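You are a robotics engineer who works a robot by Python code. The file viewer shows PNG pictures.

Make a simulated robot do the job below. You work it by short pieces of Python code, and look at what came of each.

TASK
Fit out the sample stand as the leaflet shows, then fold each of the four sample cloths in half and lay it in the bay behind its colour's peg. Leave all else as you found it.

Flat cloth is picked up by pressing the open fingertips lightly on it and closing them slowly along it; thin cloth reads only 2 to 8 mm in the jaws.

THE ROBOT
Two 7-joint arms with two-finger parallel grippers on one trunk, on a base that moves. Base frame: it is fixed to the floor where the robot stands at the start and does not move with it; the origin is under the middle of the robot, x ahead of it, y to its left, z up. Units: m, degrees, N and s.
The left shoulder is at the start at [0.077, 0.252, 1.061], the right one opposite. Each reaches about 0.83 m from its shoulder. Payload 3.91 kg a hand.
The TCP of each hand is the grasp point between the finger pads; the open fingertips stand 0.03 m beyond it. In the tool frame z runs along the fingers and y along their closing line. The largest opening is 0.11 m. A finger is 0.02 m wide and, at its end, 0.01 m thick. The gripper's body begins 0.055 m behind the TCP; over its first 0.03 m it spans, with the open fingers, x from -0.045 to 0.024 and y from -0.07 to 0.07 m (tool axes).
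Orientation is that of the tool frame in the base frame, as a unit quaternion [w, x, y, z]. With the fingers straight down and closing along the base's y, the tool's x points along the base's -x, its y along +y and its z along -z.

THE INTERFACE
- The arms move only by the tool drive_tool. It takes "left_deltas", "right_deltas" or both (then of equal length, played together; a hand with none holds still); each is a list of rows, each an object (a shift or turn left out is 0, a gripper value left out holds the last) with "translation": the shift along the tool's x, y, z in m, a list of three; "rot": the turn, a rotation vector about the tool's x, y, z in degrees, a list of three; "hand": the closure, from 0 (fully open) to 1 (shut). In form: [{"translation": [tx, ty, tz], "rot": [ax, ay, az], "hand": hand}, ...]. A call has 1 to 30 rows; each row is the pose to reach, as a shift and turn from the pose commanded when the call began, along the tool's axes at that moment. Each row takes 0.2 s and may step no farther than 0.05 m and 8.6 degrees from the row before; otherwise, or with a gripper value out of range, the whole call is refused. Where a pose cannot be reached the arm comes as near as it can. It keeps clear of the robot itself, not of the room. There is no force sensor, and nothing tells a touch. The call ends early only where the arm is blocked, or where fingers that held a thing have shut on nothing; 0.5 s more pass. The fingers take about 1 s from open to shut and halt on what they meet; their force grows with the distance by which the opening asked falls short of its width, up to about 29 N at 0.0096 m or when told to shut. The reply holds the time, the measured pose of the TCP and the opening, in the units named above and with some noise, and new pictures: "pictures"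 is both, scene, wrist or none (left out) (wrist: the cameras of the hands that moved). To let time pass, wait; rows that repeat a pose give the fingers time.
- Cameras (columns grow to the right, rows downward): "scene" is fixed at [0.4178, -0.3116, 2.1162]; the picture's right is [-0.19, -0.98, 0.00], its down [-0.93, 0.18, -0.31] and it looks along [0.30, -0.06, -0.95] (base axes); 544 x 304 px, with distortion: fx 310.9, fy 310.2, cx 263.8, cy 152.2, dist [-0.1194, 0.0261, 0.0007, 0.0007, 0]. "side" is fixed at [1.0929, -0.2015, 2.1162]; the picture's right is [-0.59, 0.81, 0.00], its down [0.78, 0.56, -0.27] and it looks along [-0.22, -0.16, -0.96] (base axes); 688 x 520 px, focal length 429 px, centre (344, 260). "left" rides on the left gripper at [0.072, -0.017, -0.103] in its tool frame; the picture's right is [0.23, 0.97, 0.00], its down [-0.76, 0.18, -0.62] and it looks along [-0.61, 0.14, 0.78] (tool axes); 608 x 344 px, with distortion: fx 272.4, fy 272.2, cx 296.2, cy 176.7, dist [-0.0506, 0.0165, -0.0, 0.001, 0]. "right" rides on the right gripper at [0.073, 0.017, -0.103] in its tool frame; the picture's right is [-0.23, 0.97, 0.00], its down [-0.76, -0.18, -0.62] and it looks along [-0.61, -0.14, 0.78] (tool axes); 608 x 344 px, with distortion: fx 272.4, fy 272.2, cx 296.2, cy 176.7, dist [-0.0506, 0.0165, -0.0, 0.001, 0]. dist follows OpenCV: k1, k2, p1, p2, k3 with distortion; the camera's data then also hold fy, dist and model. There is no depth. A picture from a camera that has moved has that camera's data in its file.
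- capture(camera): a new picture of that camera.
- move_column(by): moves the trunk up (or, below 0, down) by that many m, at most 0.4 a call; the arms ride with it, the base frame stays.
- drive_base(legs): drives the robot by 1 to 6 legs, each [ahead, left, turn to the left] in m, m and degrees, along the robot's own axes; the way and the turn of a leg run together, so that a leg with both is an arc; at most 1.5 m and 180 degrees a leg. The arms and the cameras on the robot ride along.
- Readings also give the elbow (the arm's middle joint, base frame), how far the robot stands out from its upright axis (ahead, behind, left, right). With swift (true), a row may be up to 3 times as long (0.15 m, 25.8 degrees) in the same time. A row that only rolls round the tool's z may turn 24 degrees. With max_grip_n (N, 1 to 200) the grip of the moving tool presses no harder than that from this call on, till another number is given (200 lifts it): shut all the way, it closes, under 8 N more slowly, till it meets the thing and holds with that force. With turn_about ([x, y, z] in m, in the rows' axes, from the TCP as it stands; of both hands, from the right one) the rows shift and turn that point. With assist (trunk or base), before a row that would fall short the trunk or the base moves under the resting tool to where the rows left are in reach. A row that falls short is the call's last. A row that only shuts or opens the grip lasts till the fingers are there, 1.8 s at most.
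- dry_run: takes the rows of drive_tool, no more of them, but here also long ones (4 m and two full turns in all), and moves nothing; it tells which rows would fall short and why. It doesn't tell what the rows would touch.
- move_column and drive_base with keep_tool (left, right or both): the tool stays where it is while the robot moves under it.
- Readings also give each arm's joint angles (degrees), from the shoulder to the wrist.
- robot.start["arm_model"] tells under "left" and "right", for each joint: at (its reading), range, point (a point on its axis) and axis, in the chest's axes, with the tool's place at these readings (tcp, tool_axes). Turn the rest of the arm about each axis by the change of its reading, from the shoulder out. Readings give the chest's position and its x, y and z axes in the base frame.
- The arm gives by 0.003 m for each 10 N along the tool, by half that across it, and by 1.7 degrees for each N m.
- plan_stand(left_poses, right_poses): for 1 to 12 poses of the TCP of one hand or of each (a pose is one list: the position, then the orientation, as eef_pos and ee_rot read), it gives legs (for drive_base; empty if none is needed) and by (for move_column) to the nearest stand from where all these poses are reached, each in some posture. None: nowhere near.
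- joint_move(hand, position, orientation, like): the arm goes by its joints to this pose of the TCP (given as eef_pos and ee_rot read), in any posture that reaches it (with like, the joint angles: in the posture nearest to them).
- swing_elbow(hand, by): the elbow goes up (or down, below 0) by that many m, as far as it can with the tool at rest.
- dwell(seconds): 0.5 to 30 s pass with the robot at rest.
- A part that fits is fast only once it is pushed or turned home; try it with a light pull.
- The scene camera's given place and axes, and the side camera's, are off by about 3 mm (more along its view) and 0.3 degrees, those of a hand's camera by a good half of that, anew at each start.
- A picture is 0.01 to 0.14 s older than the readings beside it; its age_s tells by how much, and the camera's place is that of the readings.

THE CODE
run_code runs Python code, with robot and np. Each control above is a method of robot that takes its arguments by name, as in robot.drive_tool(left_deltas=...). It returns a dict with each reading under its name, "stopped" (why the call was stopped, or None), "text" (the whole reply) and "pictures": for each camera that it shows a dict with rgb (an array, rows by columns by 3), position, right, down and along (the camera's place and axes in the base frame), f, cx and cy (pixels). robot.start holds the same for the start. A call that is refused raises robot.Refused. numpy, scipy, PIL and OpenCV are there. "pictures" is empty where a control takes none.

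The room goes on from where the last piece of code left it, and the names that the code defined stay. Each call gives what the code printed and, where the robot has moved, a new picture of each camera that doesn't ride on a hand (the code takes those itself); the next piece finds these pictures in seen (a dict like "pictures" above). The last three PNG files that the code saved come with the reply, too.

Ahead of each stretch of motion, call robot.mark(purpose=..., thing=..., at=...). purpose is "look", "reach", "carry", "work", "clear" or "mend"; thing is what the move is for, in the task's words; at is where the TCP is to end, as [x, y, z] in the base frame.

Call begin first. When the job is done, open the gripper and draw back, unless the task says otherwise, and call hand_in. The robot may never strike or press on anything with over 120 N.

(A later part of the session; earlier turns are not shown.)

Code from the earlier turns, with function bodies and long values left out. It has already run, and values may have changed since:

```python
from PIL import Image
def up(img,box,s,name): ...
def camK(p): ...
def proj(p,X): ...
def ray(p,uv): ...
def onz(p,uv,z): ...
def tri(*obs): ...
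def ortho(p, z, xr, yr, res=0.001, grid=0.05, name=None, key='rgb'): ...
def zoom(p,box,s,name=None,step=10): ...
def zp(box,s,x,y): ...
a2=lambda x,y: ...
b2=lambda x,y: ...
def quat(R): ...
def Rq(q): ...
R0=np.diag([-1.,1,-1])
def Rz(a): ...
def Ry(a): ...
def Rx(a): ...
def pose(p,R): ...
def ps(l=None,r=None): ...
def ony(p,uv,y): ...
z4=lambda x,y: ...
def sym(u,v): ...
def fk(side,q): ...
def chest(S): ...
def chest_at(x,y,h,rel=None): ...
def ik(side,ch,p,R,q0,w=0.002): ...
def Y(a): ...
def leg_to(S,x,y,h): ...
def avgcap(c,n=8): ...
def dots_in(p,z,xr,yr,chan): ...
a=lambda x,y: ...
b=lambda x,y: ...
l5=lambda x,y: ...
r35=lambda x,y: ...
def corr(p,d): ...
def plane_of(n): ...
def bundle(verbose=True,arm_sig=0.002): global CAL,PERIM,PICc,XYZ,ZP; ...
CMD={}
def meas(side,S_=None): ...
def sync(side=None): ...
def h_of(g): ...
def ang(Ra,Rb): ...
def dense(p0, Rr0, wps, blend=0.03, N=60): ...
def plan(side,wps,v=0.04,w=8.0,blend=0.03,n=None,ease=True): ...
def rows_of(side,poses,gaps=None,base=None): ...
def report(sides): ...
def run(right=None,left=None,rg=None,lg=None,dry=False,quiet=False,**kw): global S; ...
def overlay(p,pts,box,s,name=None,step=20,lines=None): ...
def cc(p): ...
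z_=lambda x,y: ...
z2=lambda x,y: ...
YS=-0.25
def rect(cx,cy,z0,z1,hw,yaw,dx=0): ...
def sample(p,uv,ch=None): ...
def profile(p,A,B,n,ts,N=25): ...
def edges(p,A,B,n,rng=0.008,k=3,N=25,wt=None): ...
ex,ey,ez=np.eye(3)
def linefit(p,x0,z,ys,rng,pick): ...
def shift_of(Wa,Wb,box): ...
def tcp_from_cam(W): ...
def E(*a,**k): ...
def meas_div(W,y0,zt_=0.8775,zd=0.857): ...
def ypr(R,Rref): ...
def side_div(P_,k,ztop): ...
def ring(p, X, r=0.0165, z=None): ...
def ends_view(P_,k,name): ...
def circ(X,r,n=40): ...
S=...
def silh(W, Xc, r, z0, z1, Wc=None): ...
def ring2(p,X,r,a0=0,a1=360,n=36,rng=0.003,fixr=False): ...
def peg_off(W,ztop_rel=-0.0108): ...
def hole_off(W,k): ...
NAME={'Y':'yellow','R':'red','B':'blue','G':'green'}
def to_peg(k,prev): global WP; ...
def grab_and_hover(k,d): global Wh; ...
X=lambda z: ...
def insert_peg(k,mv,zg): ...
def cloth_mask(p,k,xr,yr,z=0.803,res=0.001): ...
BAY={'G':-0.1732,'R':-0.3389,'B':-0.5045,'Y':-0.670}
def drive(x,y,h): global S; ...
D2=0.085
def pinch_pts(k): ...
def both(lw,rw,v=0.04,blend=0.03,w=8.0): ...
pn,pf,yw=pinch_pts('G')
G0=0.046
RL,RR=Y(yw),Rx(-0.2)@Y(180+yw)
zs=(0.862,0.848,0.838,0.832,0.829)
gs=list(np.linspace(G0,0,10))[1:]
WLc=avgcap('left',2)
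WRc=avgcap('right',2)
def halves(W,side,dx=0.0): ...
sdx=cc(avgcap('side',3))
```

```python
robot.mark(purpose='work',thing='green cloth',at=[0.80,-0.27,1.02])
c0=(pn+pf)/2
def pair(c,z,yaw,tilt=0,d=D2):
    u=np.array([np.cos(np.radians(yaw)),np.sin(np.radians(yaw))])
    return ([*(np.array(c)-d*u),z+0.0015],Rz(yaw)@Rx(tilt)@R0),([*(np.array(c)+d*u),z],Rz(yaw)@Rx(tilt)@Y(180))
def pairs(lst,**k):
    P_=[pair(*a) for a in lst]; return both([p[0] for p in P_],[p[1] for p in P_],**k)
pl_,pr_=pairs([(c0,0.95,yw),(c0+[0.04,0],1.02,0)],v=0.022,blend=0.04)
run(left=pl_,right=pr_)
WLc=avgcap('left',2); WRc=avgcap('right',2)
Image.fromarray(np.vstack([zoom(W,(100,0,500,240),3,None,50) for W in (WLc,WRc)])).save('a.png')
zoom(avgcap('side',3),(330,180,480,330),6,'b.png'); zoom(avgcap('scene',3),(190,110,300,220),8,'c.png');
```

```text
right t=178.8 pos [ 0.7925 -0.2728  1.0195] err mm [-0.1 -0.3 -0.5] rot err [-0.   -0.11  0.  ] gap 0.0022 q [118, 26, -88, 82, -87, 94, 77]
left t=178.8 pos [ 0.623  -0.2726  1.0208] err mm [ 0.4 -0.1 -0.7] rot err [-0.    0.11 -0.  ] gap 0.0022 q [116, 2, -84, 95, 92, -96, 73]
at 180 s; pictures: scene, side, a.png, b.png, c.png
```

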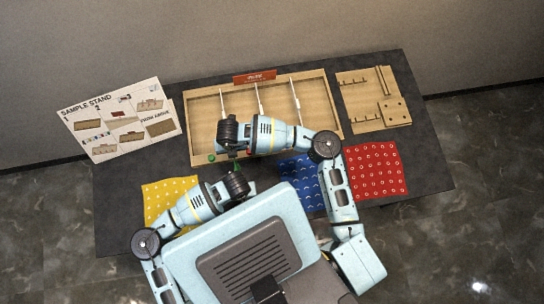

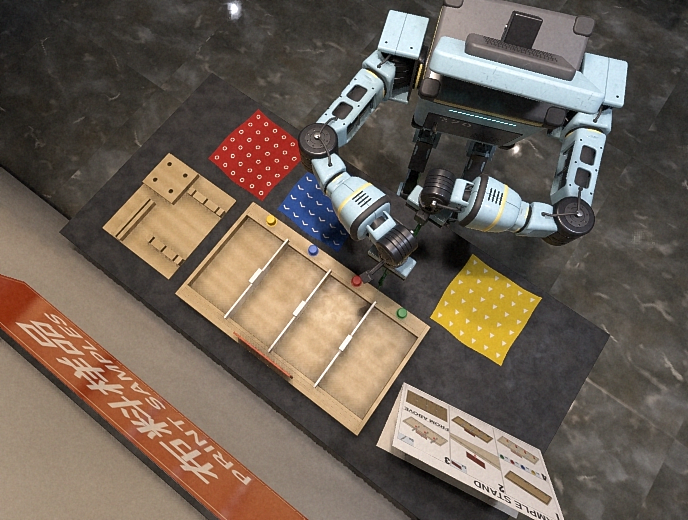

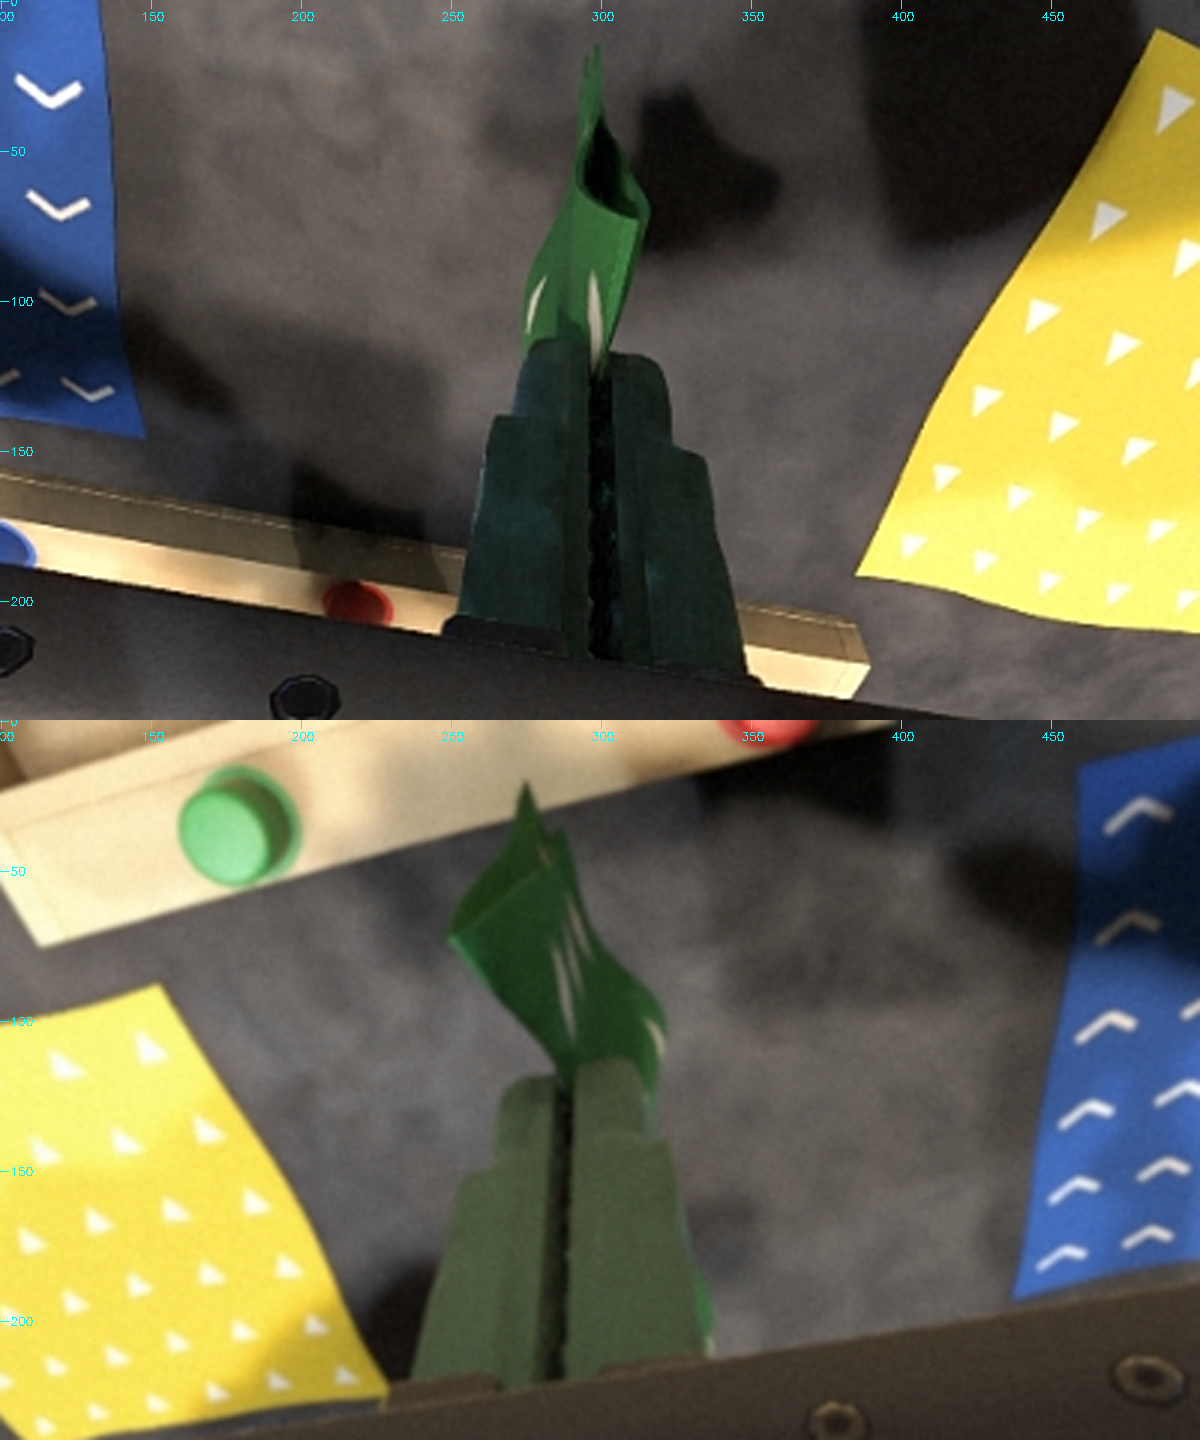

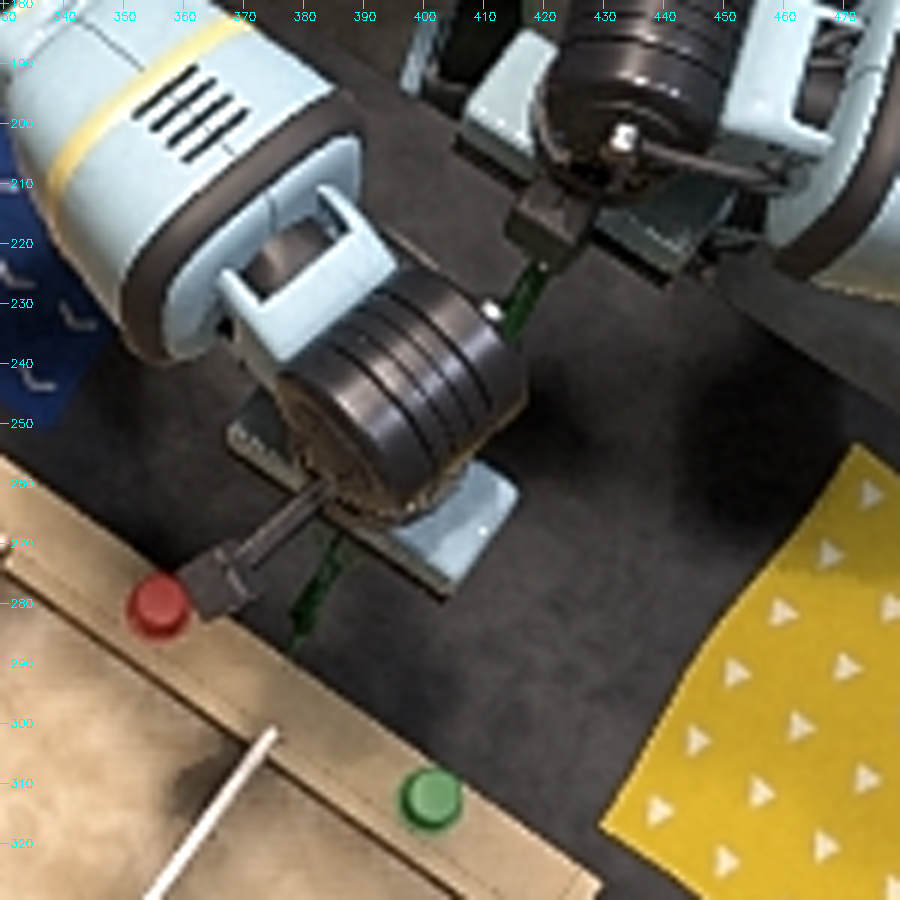

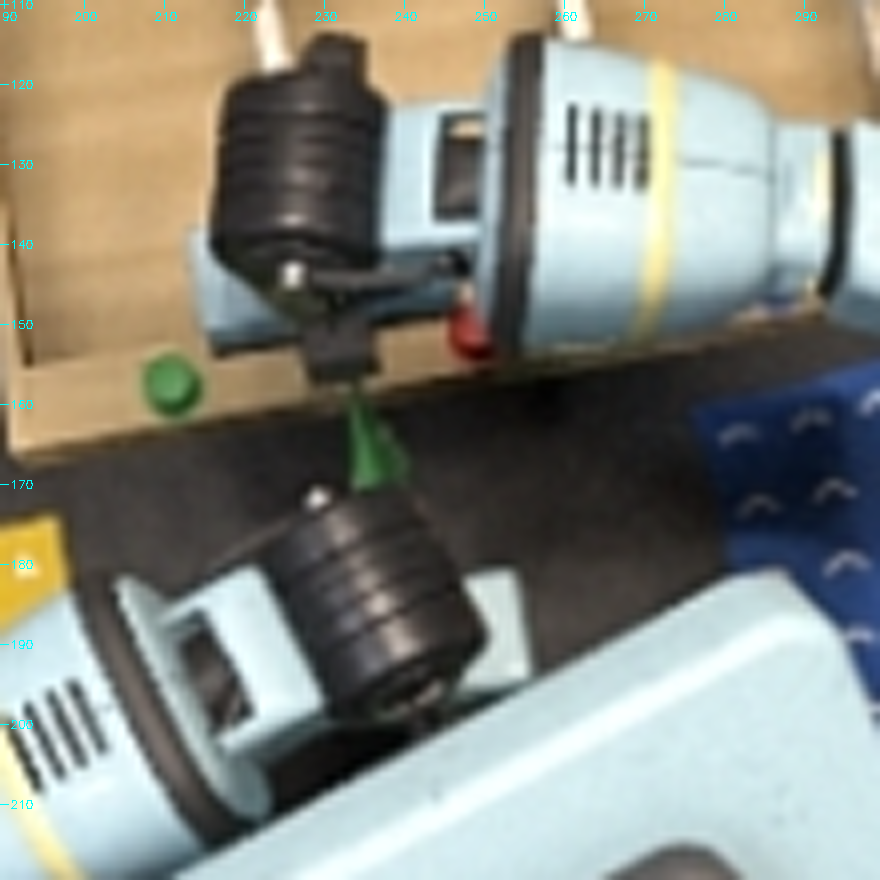

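```python
robot.mark(purpose='carry',thing='green cloth',at=[1.092,-0.136,0.85])
drive(0.47,-0.26,20.3)
XB=1.0075
pl_,pr_=pairs([([XB,-0.222],1.015,YS),([XB,-0.241],0.96,YS),([XB,-0.222],0.935,YS),([XB,-0.137],0.850,YS)],v=0.02,blend=0.015)
r=run(left=pl_,right=pr_,dry=True)
print([ (round(p[0][1],3),round(p[0][2],3)) for p in pr_])
```

```text
base [0.4693, -0.255, 20.4] None [0.874, -0.1803, 1.021] [1.0445, -0.1804, 1.0194] 0.0022 0.0022
15 rows: every row is in reach
[(np.float64(-0.187), np.float64(1.019)), (np.float64(-0.199), np.float64(1.018)), (np.float64(-0.212), np.float64(1.016)), (np.float64(-0.224), np.float64(1.008)), (np.float64(-0.231), np.float64(0.991)), (np.float64(-0.237), np.float64(0.972)), (np.float64(-0.236), np.float64(0.954)), (np.float64(-0.225), np.float64(0.938)), (np.float64(-0.212), np.float64(0.924)), (np.float64(-0.198), np.float64(0.911)), (np.float64(-0.185), np.float64(0.897)), (np.float64(-0.171), np.float64(0.884)), (np.float64(-0.158), np.float64(0.87)), (np.float64(-0.144), np.float64(0.857)), (np.float64(-0.137), np.float64(0.85))]
at 183 s; pictures: scene, side
```

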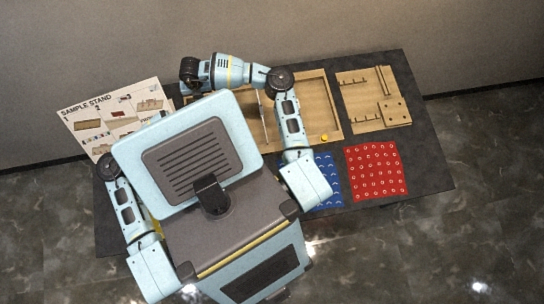

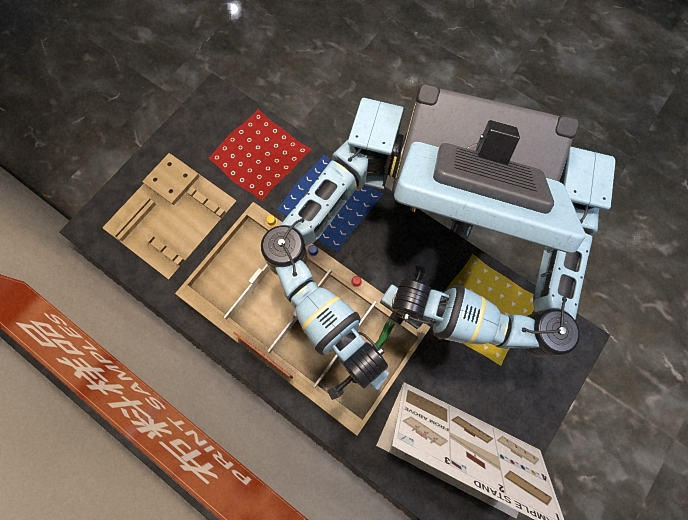

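```python
run(left=pl_,right=pr_)
WLc=avgcap('left',2); WRc=avgcap('right',2)
Image.fromarray(np.vstack([zoom(W,(0,0,608,260),2.3,None,50) for W in (WLc,WRc)])).save('a.png')
ortho(cc(avgcap('side',3)),0.81,(0.82,1.2),(-0.3,-0.05),res=0.0004,name='b.png',grid=0.02);
```

```text
right t=186.2 pos [ 1.0926 -0.1376  0.8491] err mm [ 0.1 -0.2 -0.9] rot err [ 0.11 -0.11  0.25] gap 0.0022 q [103, 12, -92, 54, -96, 80, 64]
left t=186.2 pos [ 0.923  -0.137   0.8506] err mm [ 0.5 -0.4 -0.9] rot err [-0.11 -0.11 -0.21] gap 0.0022 q [102, 4, -96, 83, 79, -81, 59]
at 186 s; pictures: scene, side, a.png, b.png
```

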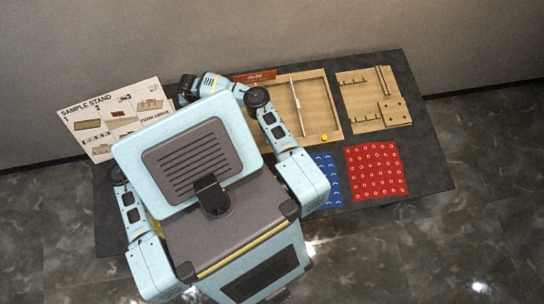

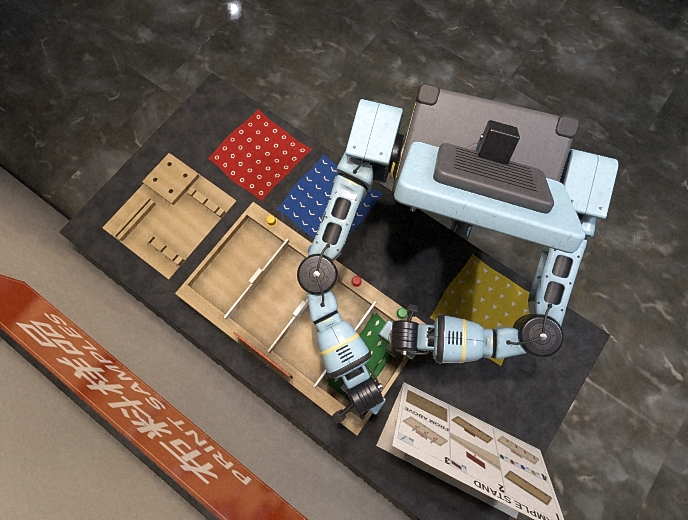

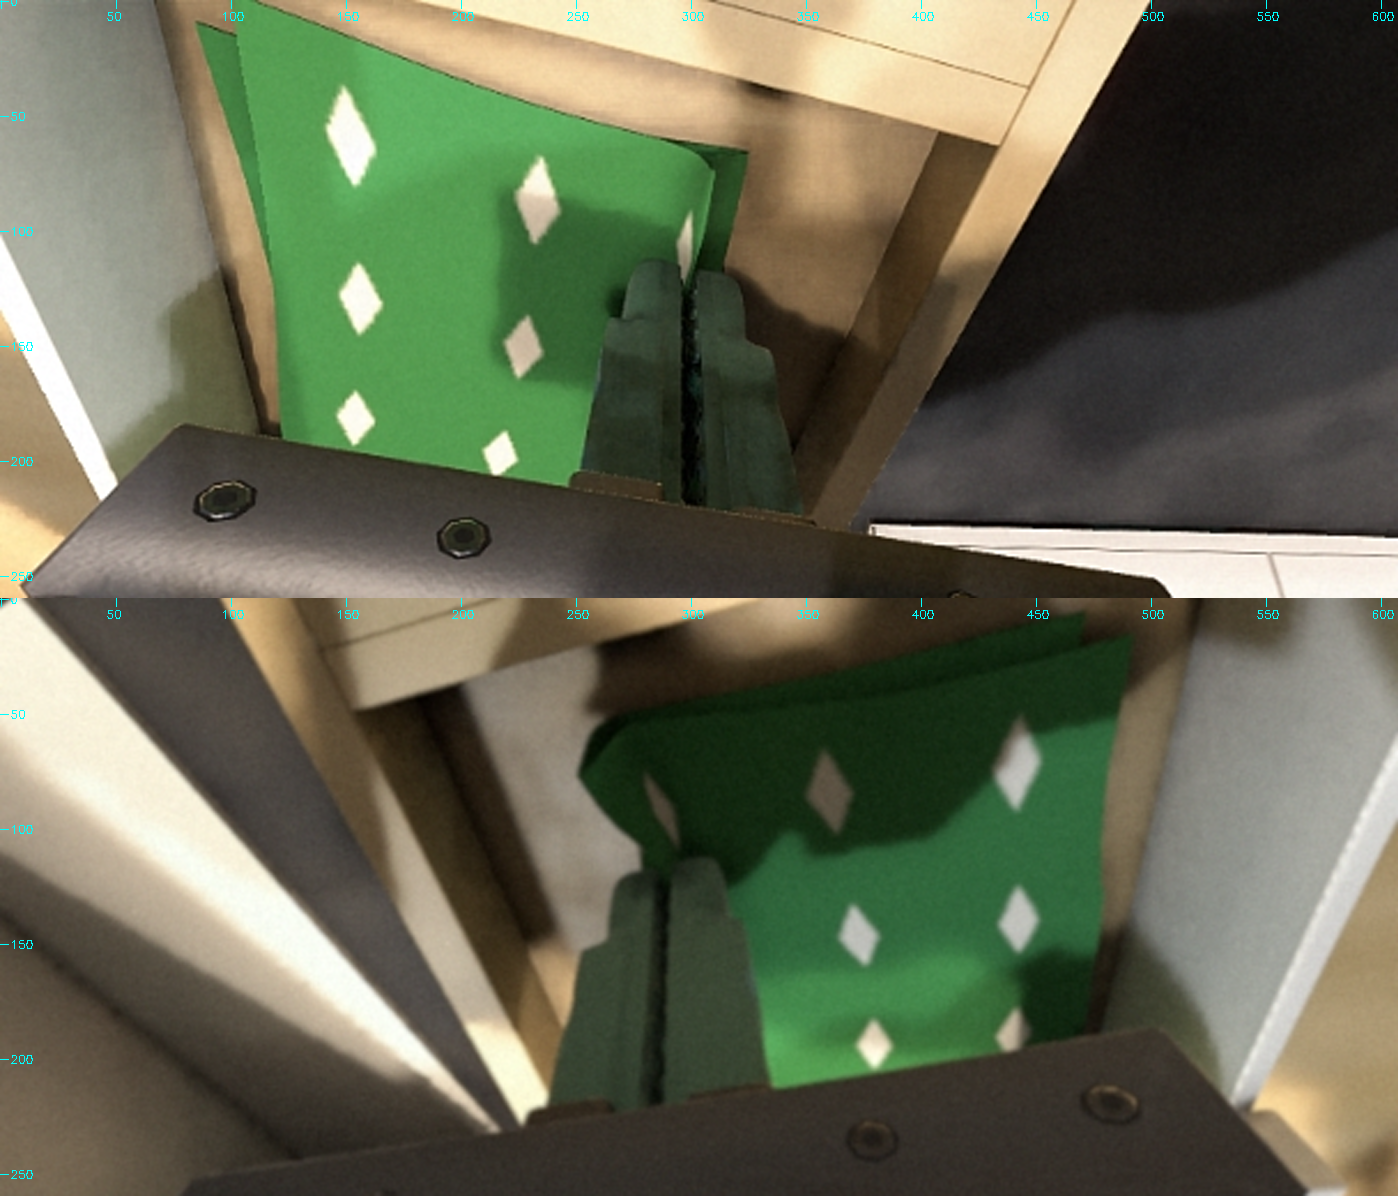

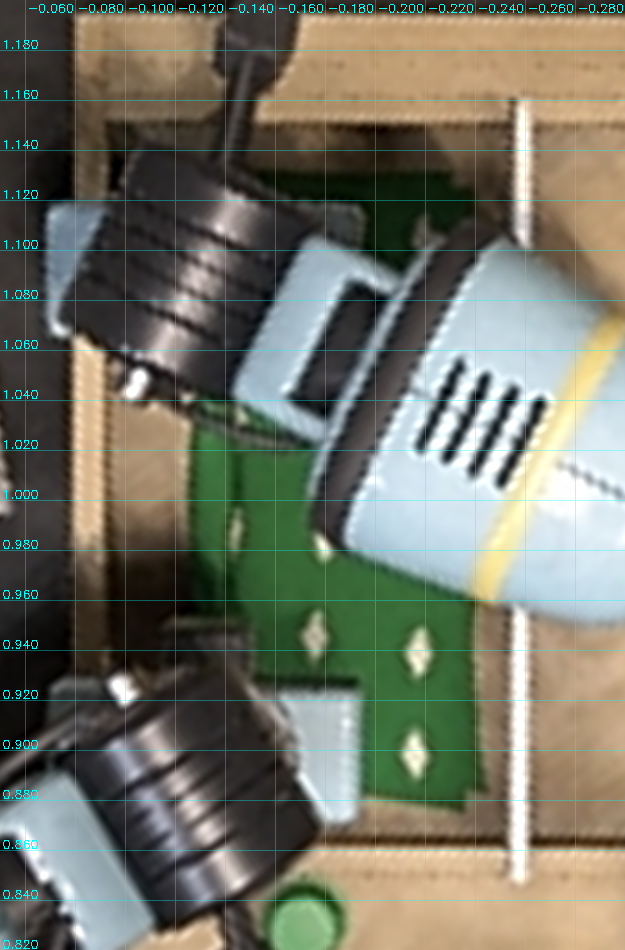

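```python
robot.mark(purpose='clear',thing='green cloth',at=[1.0,-0.18,0.96])
def release(yend,sg=1,zr=0.850):
    a_,b_=pair([XB,yend],zr,YS)
    run(left=[(np.array(a_[0]),a_[1])],right=[(np.array(b_[0]),b_[1])],lg=0.02,rg=0.02)
release(-0.135)
WLc=avgcap('left',2); WRc=avgcap('right',2)
Image.fromarray(np.vstack([zoom(W,(100,0,500,200),3,None,50) for W in (WLc,WRc)])).save('a.png')
pl_,pr_=pairs([([XB,-0.130],0.868,YS),([XB,-0.135],0.92,YS),([XB-0.085,-0.18],0.965,YS)],v=0.03,blend=0.02)
run(left=pl_,right=pr_,lg=[0.02,0.02,0.02,0.03,0.04,G0],rg=[0.02,0.02,0.02,0.03,0.04,G0])
WLc=avgcap('left',2); WRc=avgcap('right',2)
Image.fromarray(np.vstack([zoom(W,(0,0,608,240),2.3,None,50) for W in (WLc,WRc)])).save('b.png')
ortho(cc(avgcap('side',3)),0.81,(0.82,1.2),(-0.3,-0.05),res=0.0004,name='c.png',grid=0.02);
```

```text
right t=186.8 pos [ 1.0927 -0.1351  0.8493] err mm [ 0.2  0.3 -0.7] rot err [ 0.11 -0.11 -0.21] gap 0.0202 q [103, 11, -92, 54, -96, 80, 64]
left t=186.8 pos [ 0.9233 -0.1349  0.8508] err mm [ 0.8 -0.3 -0.7] rot err [-0.   -0.11 -0.21] gap 0.0202 q [102, 5, -96, 83, 79, -81, 59]
right t=188.5 pos [ 1.0078 -0.1806  0.9648] err mm [ 0.3 -0.2 -0.2] rot err [ 0.11 -0.23  0.02] gap 0.0457 q [113, 28, -90, 92, -91, 90, 85]
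left t=188.5 pos [ 0.8376 -0.1802  0.9656] err mm [ 0.1 -0.6 -0.9] rot err [-0.   -0.11 -0.21] gap 0.0457 q [112, 5, -89, 105, 88, -92, 79]
at 189 s; pictures: scene, side, a.png, b.png, c.png
```

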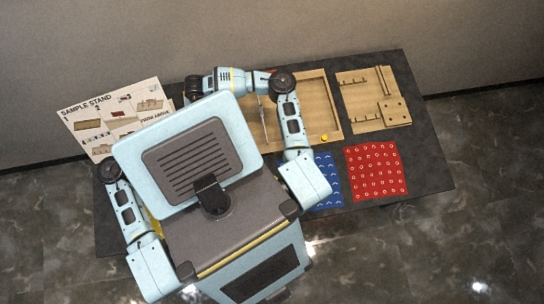

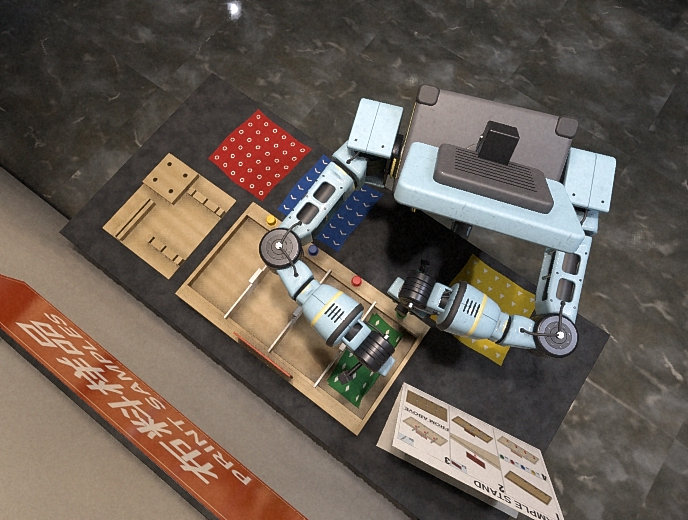

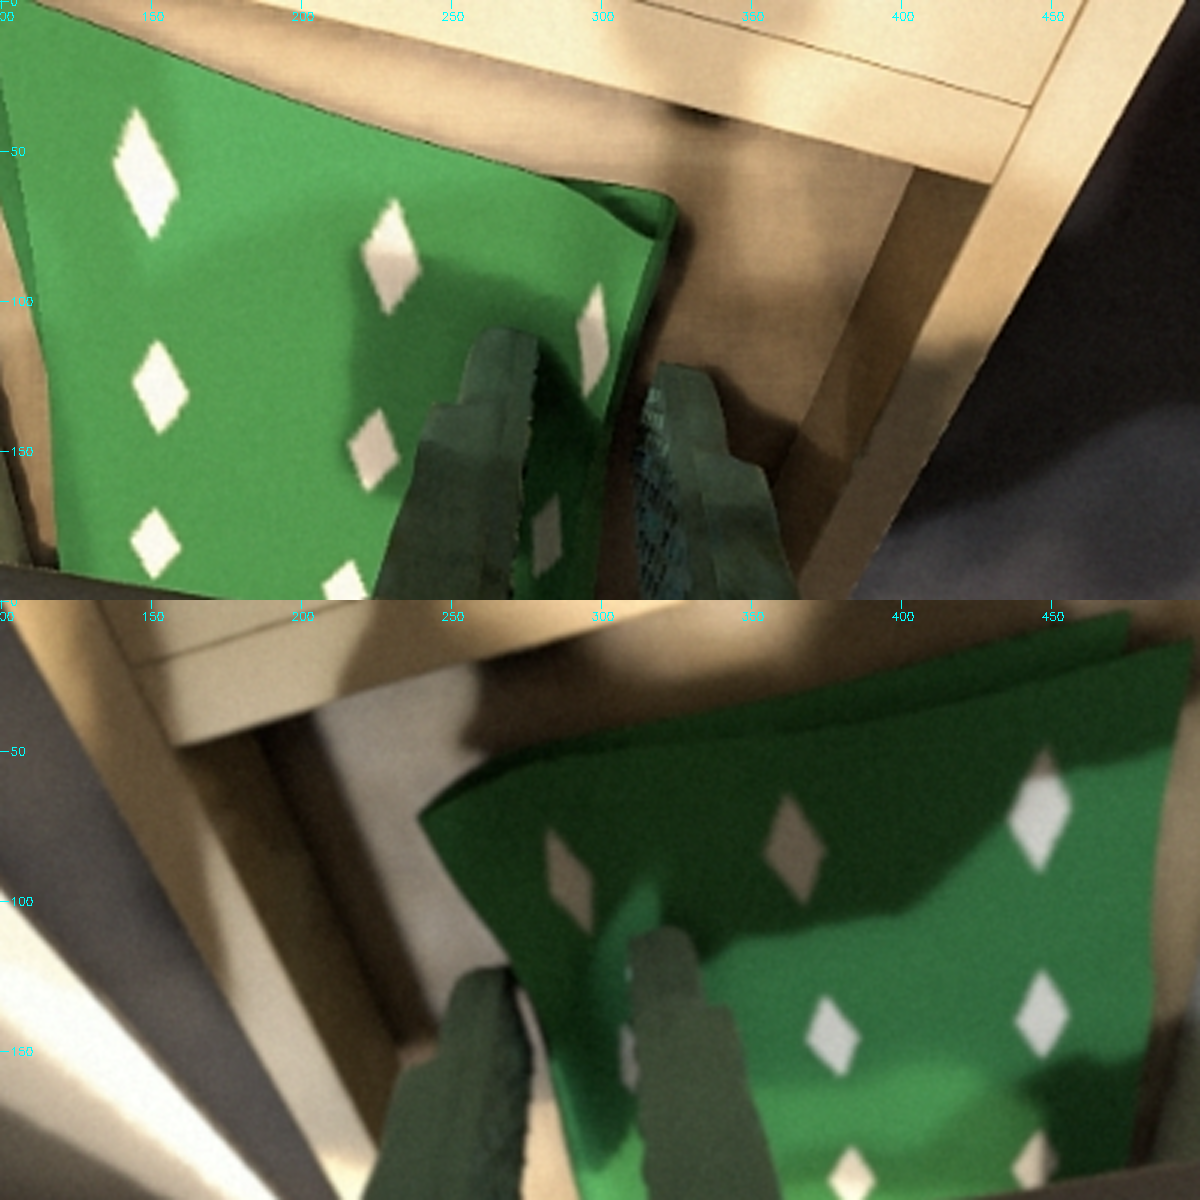

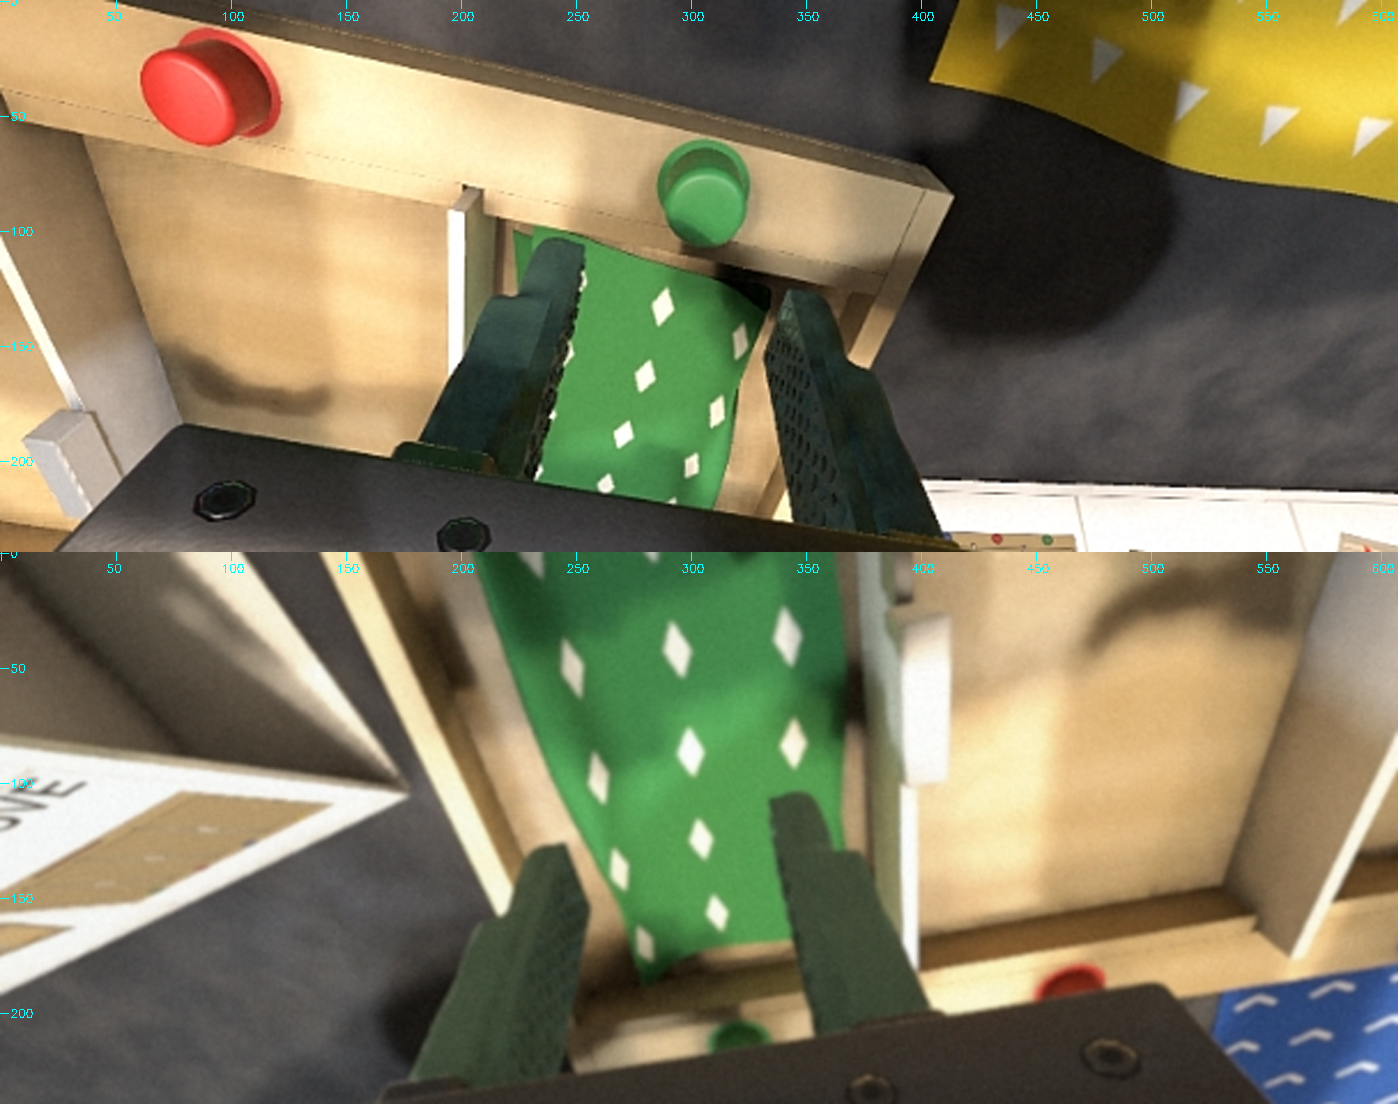

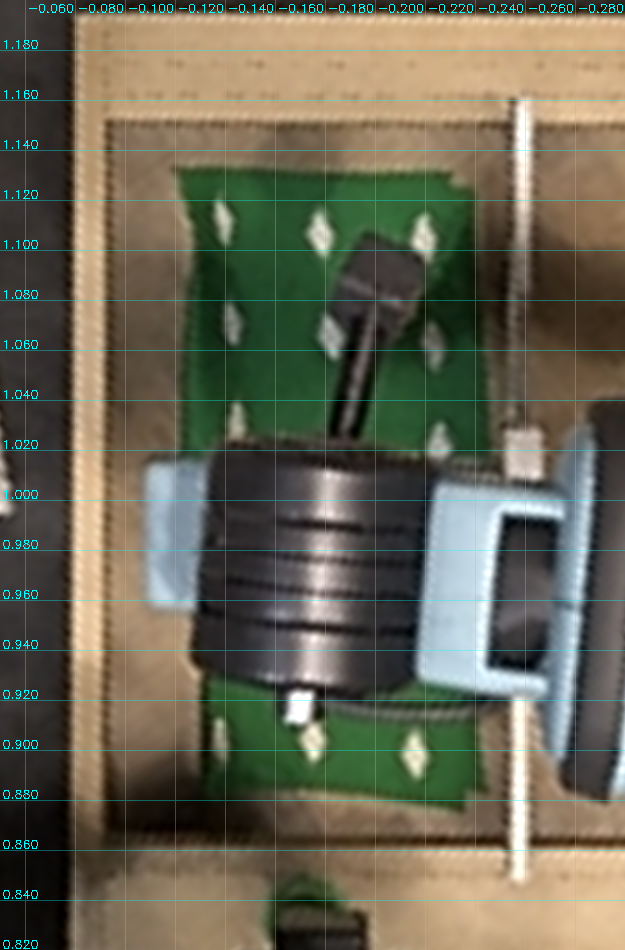

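```python
NAME.update({'G':'green','Y':'yellow'})
def approach(k):
    global pn,pf,yw,RL,RR,WLc,WRc
    pn,pf,yw=pinch_pts(k); c=(pn+pf)/2
    robot.mark(purpose='reach',thing=NAME[k]+' cloth',at=[pf[0],pf[1],0.83])
    x0,y0,h0=S['robot x, y, heading']; cn=(meas('left')[0]+meas('right')[0])[:2]/2
    drive(x0+c[0]-cn[0],y0+c[1]-cn[1],h0)
    RL,RR=Y(yw),Y(180+yw)
    pl_,pr_=both([([*pn,0.90],RL),([*pn,0.845],RL)],[([*pf,0.90],RR),([*pf,0.843],RR)],v=0.03)
    pl_=pl_[:-1]+[(np.array([*pn,z]),RL) for z in (0.843,0.835,0.8312)]; pr_=pr_[:-1]+[(np.array([*pf,z]),RR) for z in (0.841,0.833,0.8285)]
    r=run(left=pl_,right=pr_,dry=True)
    if 'short' in r['text']: return
    run(left=pl_,right=pr_)
    WLc=avgcap('left',2); WRc=avgcap('right',2)
    mid=[([[*(pn-(pf-pn)*0.25),0.803],[*(pf+(pf-pn)*0.25),0.803]],(255,0,255))]
    Image.fromarray(np.vstack([overlay(cc(W),{},(0,0,608,230),2.2,None,50,lines=mid) for W in (WLc,WRc)])).save('a.png')
approach('Y')
ortho(cc(avgcap('side',4)),0.81,(0.82,1.2),(-0.3,-0.05),res=0.0004,name='b.png',grid=0.02);
```

```text
base [0.2131, -0.0486, 20.6] None [0.5802, 0.0272, 0.9654] [0.7502, 0.026, 0.9643] 0.0457 0.0457
8 rows: every row is in reach
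right t=193.5 pos [0.7531 0.0264 0.8297] err mm [-0.5  0.2  1.2] rot err [-0.   -0.11  0.27] gap 0.0457 q [101, 25, -95, 85, -101, 78, 82]
left t=193.5 pos [0.5828 0.0284 0.8332] err mm [-0.9  0.4  2. ] rot err [ 0.11 -0.12  0.04] gap 0.0457 q [100, 4, -100, 99, 74, -82, 76]
at 194 s; pictures: scene, side, a.png, b.png
```

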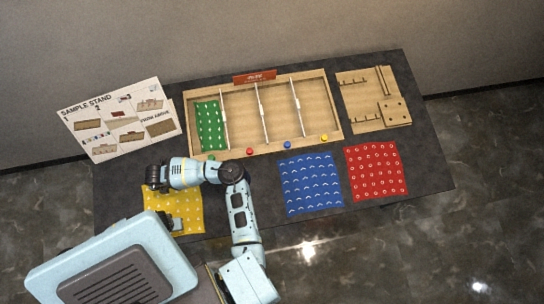

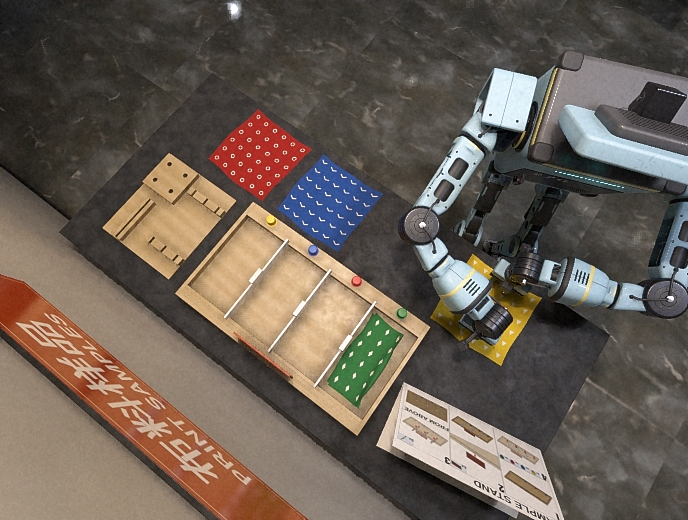

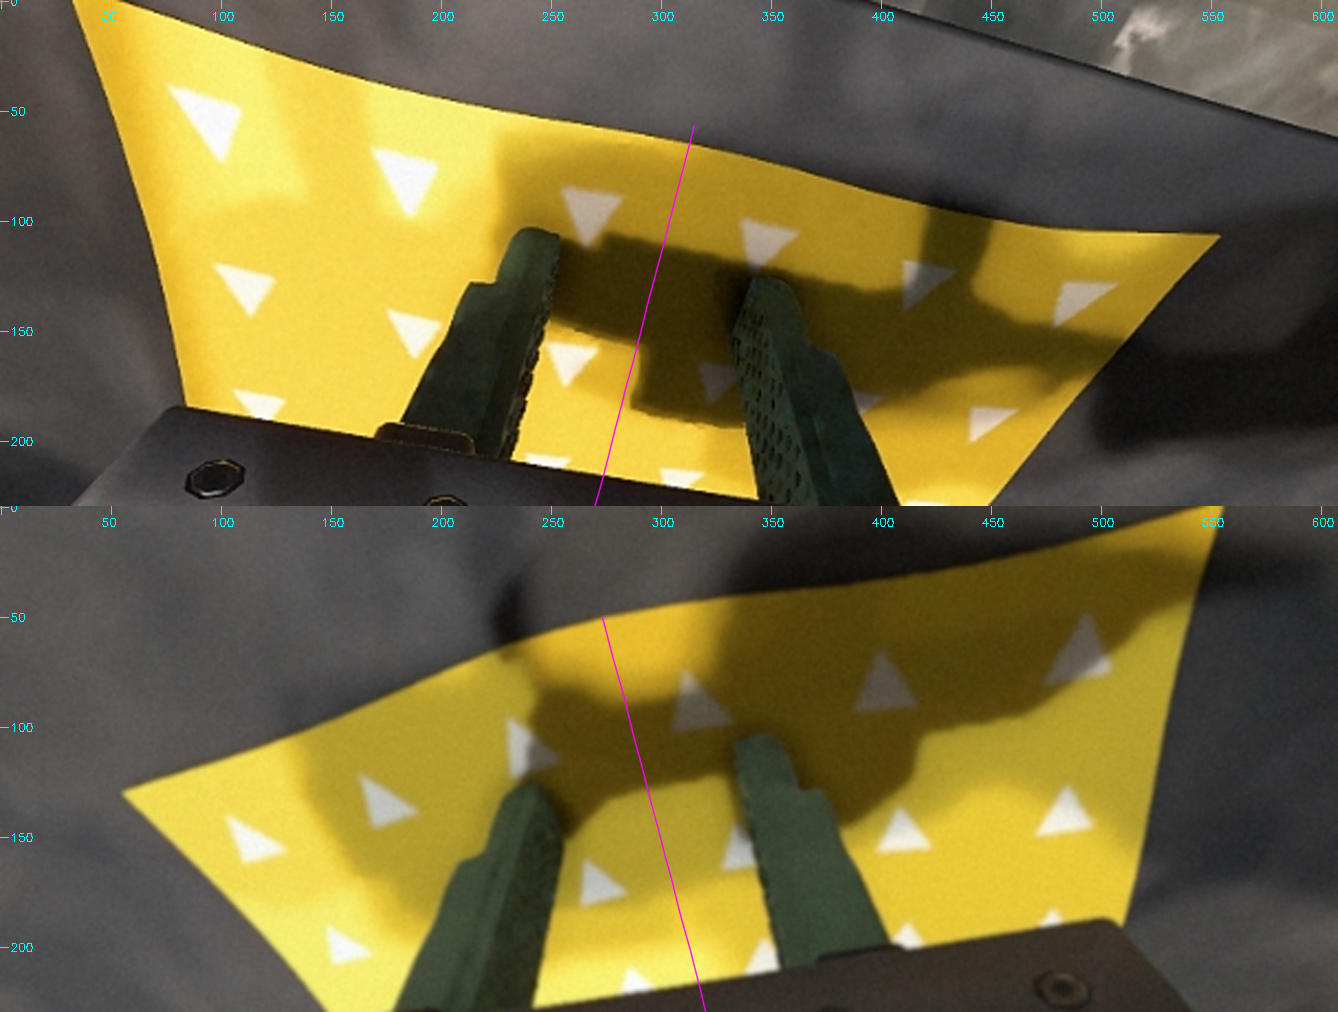

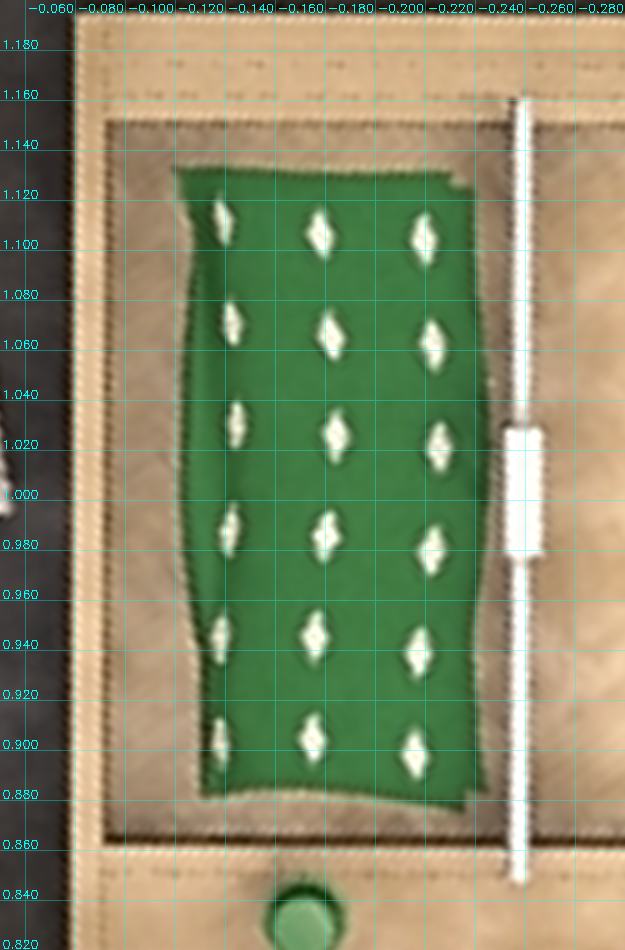

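```python
def pinch(k):
    global WLc,WRc
    robot.mark(purpose='work',thing=NAME[k]+' cloth',at=[pf[0],pf[1],0.83])
    n=12; gs=list(np.linspace(GAP0,0,n+1))[1:]+[0,0]
    zl,zr=meas('left')[0][2],meas('right')[0][2]
    a_,b_=CMD['left'][0].copy(),CMD['right'][0].copy()
    L_=[(np.array([a_[0],a_[1],zl-0.0012-0.00004*i]),RL) for i in range(n+2)]; R_=[(np.array([b_[0],b_[1],zr-0.0012-0.00004*i]),RR) for i in range(n+2)]
    run(left=L_,right=R_,lg=gs,rg=gs)
    WLc=avgcap('left',2); WRc=avgcap('right',2)
    Image.fromarray(np.vstack([zoom(W,(0,0,608,230),2.2,None,50) for W in (WLc,WRc)])).save('a.png')
    print('near (left,right)',halves(WLc,'left'),'far',halves(WRc,'right'))
GAP0=G0
pinch('Y')
```

```text
right t=199.1 pos [0.7526 0.0269 0.8313] err mm [-1.   0.7  3.3] rot err [-0.11  0.    0.15] gap 0.0029 q [101, 25, -95, 85, -101, 78, 82]
left t=199.1 pos [0.5831 0.0279 0.8332] err mm [-0.6 -0.1  1.7] rot err [ 0.23 -0.34 -0.3 ] gap 0.0086 q [100, 4, -100, 98, 74, -82, 76]
near (left,right) [112.4, 102.5] far [110.5, 102.8]
at 199 s; pictures: scene, side, a.png
```

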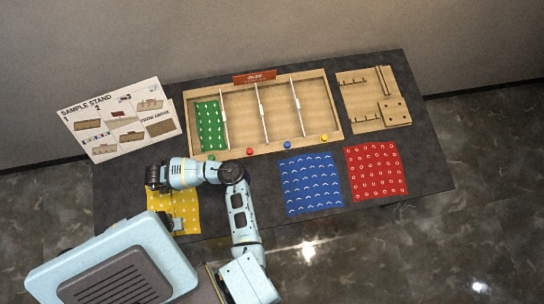

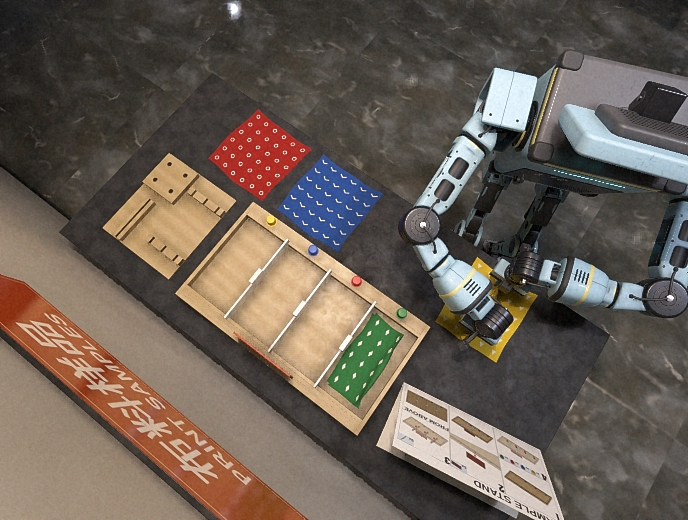

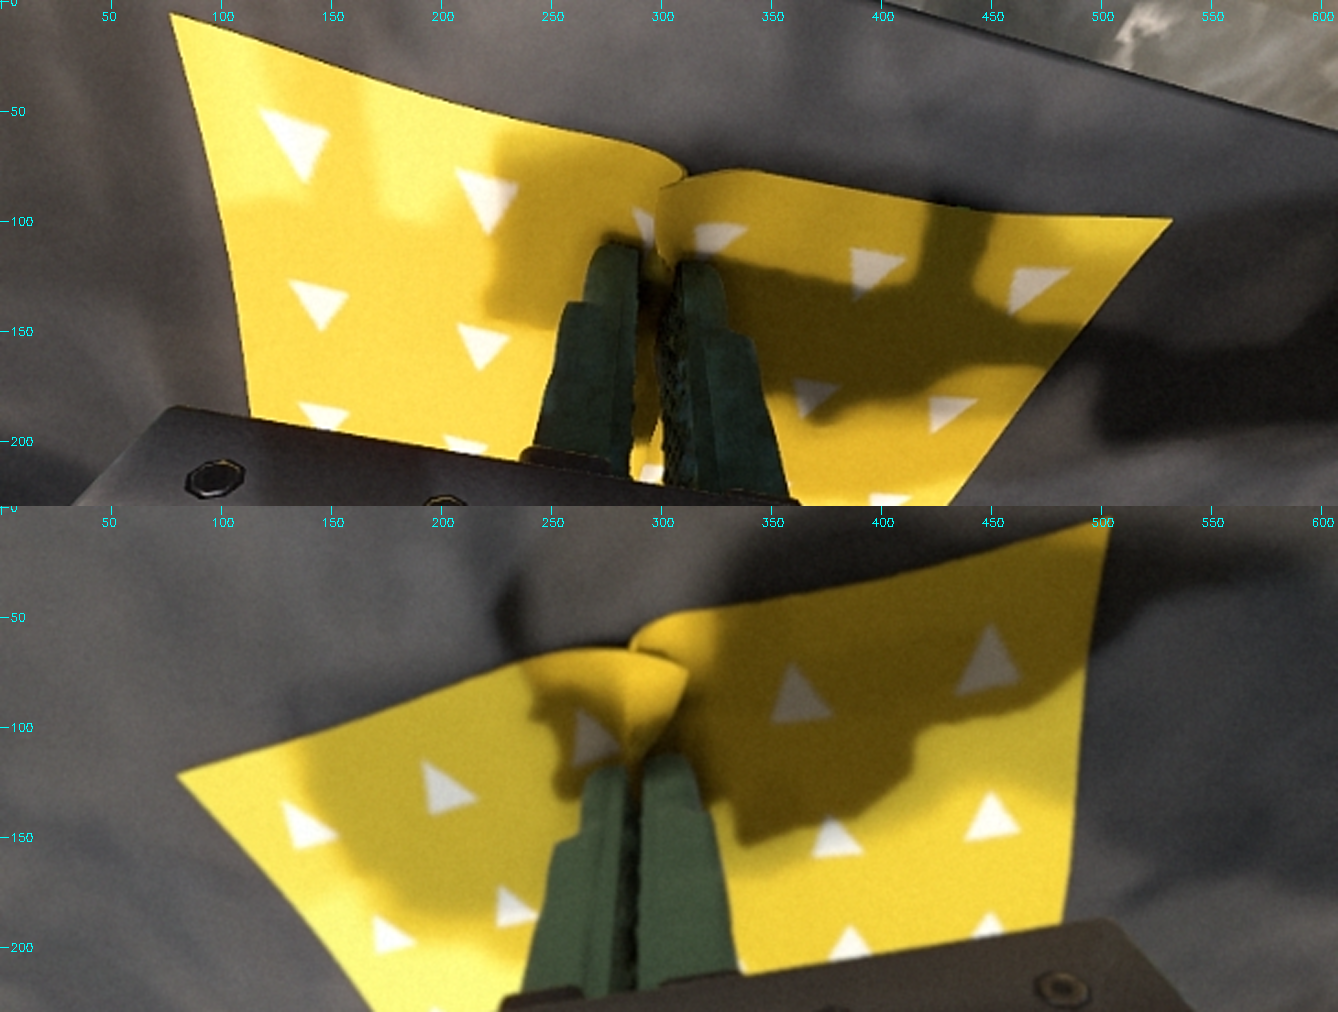

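```python
def lift_and_go(k,sg):
    global WLc,WRc
    robot.mark(purpose='work',thing=NAME[k]+' cloth',at=[0.80,pf[1],1.035])
    c0=(pn+pf)/2; x0,y0,h0=S['robot x, y, heading']
    yb=BAY[k]-(0.083 if sg>0 else 0.04)
    c1=np.array([x0+(XB-0.01-0.47), y0+(BAY[k]-sg*0.045-yb)])
    pl_,pr_=pairs([(c0,0.955,yw),(c1,1.035,YS)],v=0.024,blend=0.04)
    r=run(left=pl_,right=pr_,dry=True)
    if 'short' in r['text']: return False
    run(left=pl_,right=pr_)
    WLc=avgcap('left',2); WRc=avgcap('right',2)
    Image.fromarray(np.hstack([zoom(W,(200,0,400,200),3.5,None,50) for W in (WLc,WRc)])).save('a.png')
    return yb
yb=lift_and_go('Y',1); print(yb)
```

```text
11 rows: every row is in reach
right t=201.9 pos [ 0.825  -0.0101  1.0352] err mm [-0.4  0.7  0.2] rot err [-0.11  0.   -0.21] gap 0.0022 q [119, 29, -87, 77, -87, 96, 69]
left t=201.9 pos [ 0.6547 -0.0099  1.0365] err mm [-0.7  0.1  0. ] rot err [ 0.11 -0.   -0.09] gap 0.0085 q [118, -6, -83, 81, 93, -97, 67]
-0.753
at 203 s; pictures: scene, side, a.png
```

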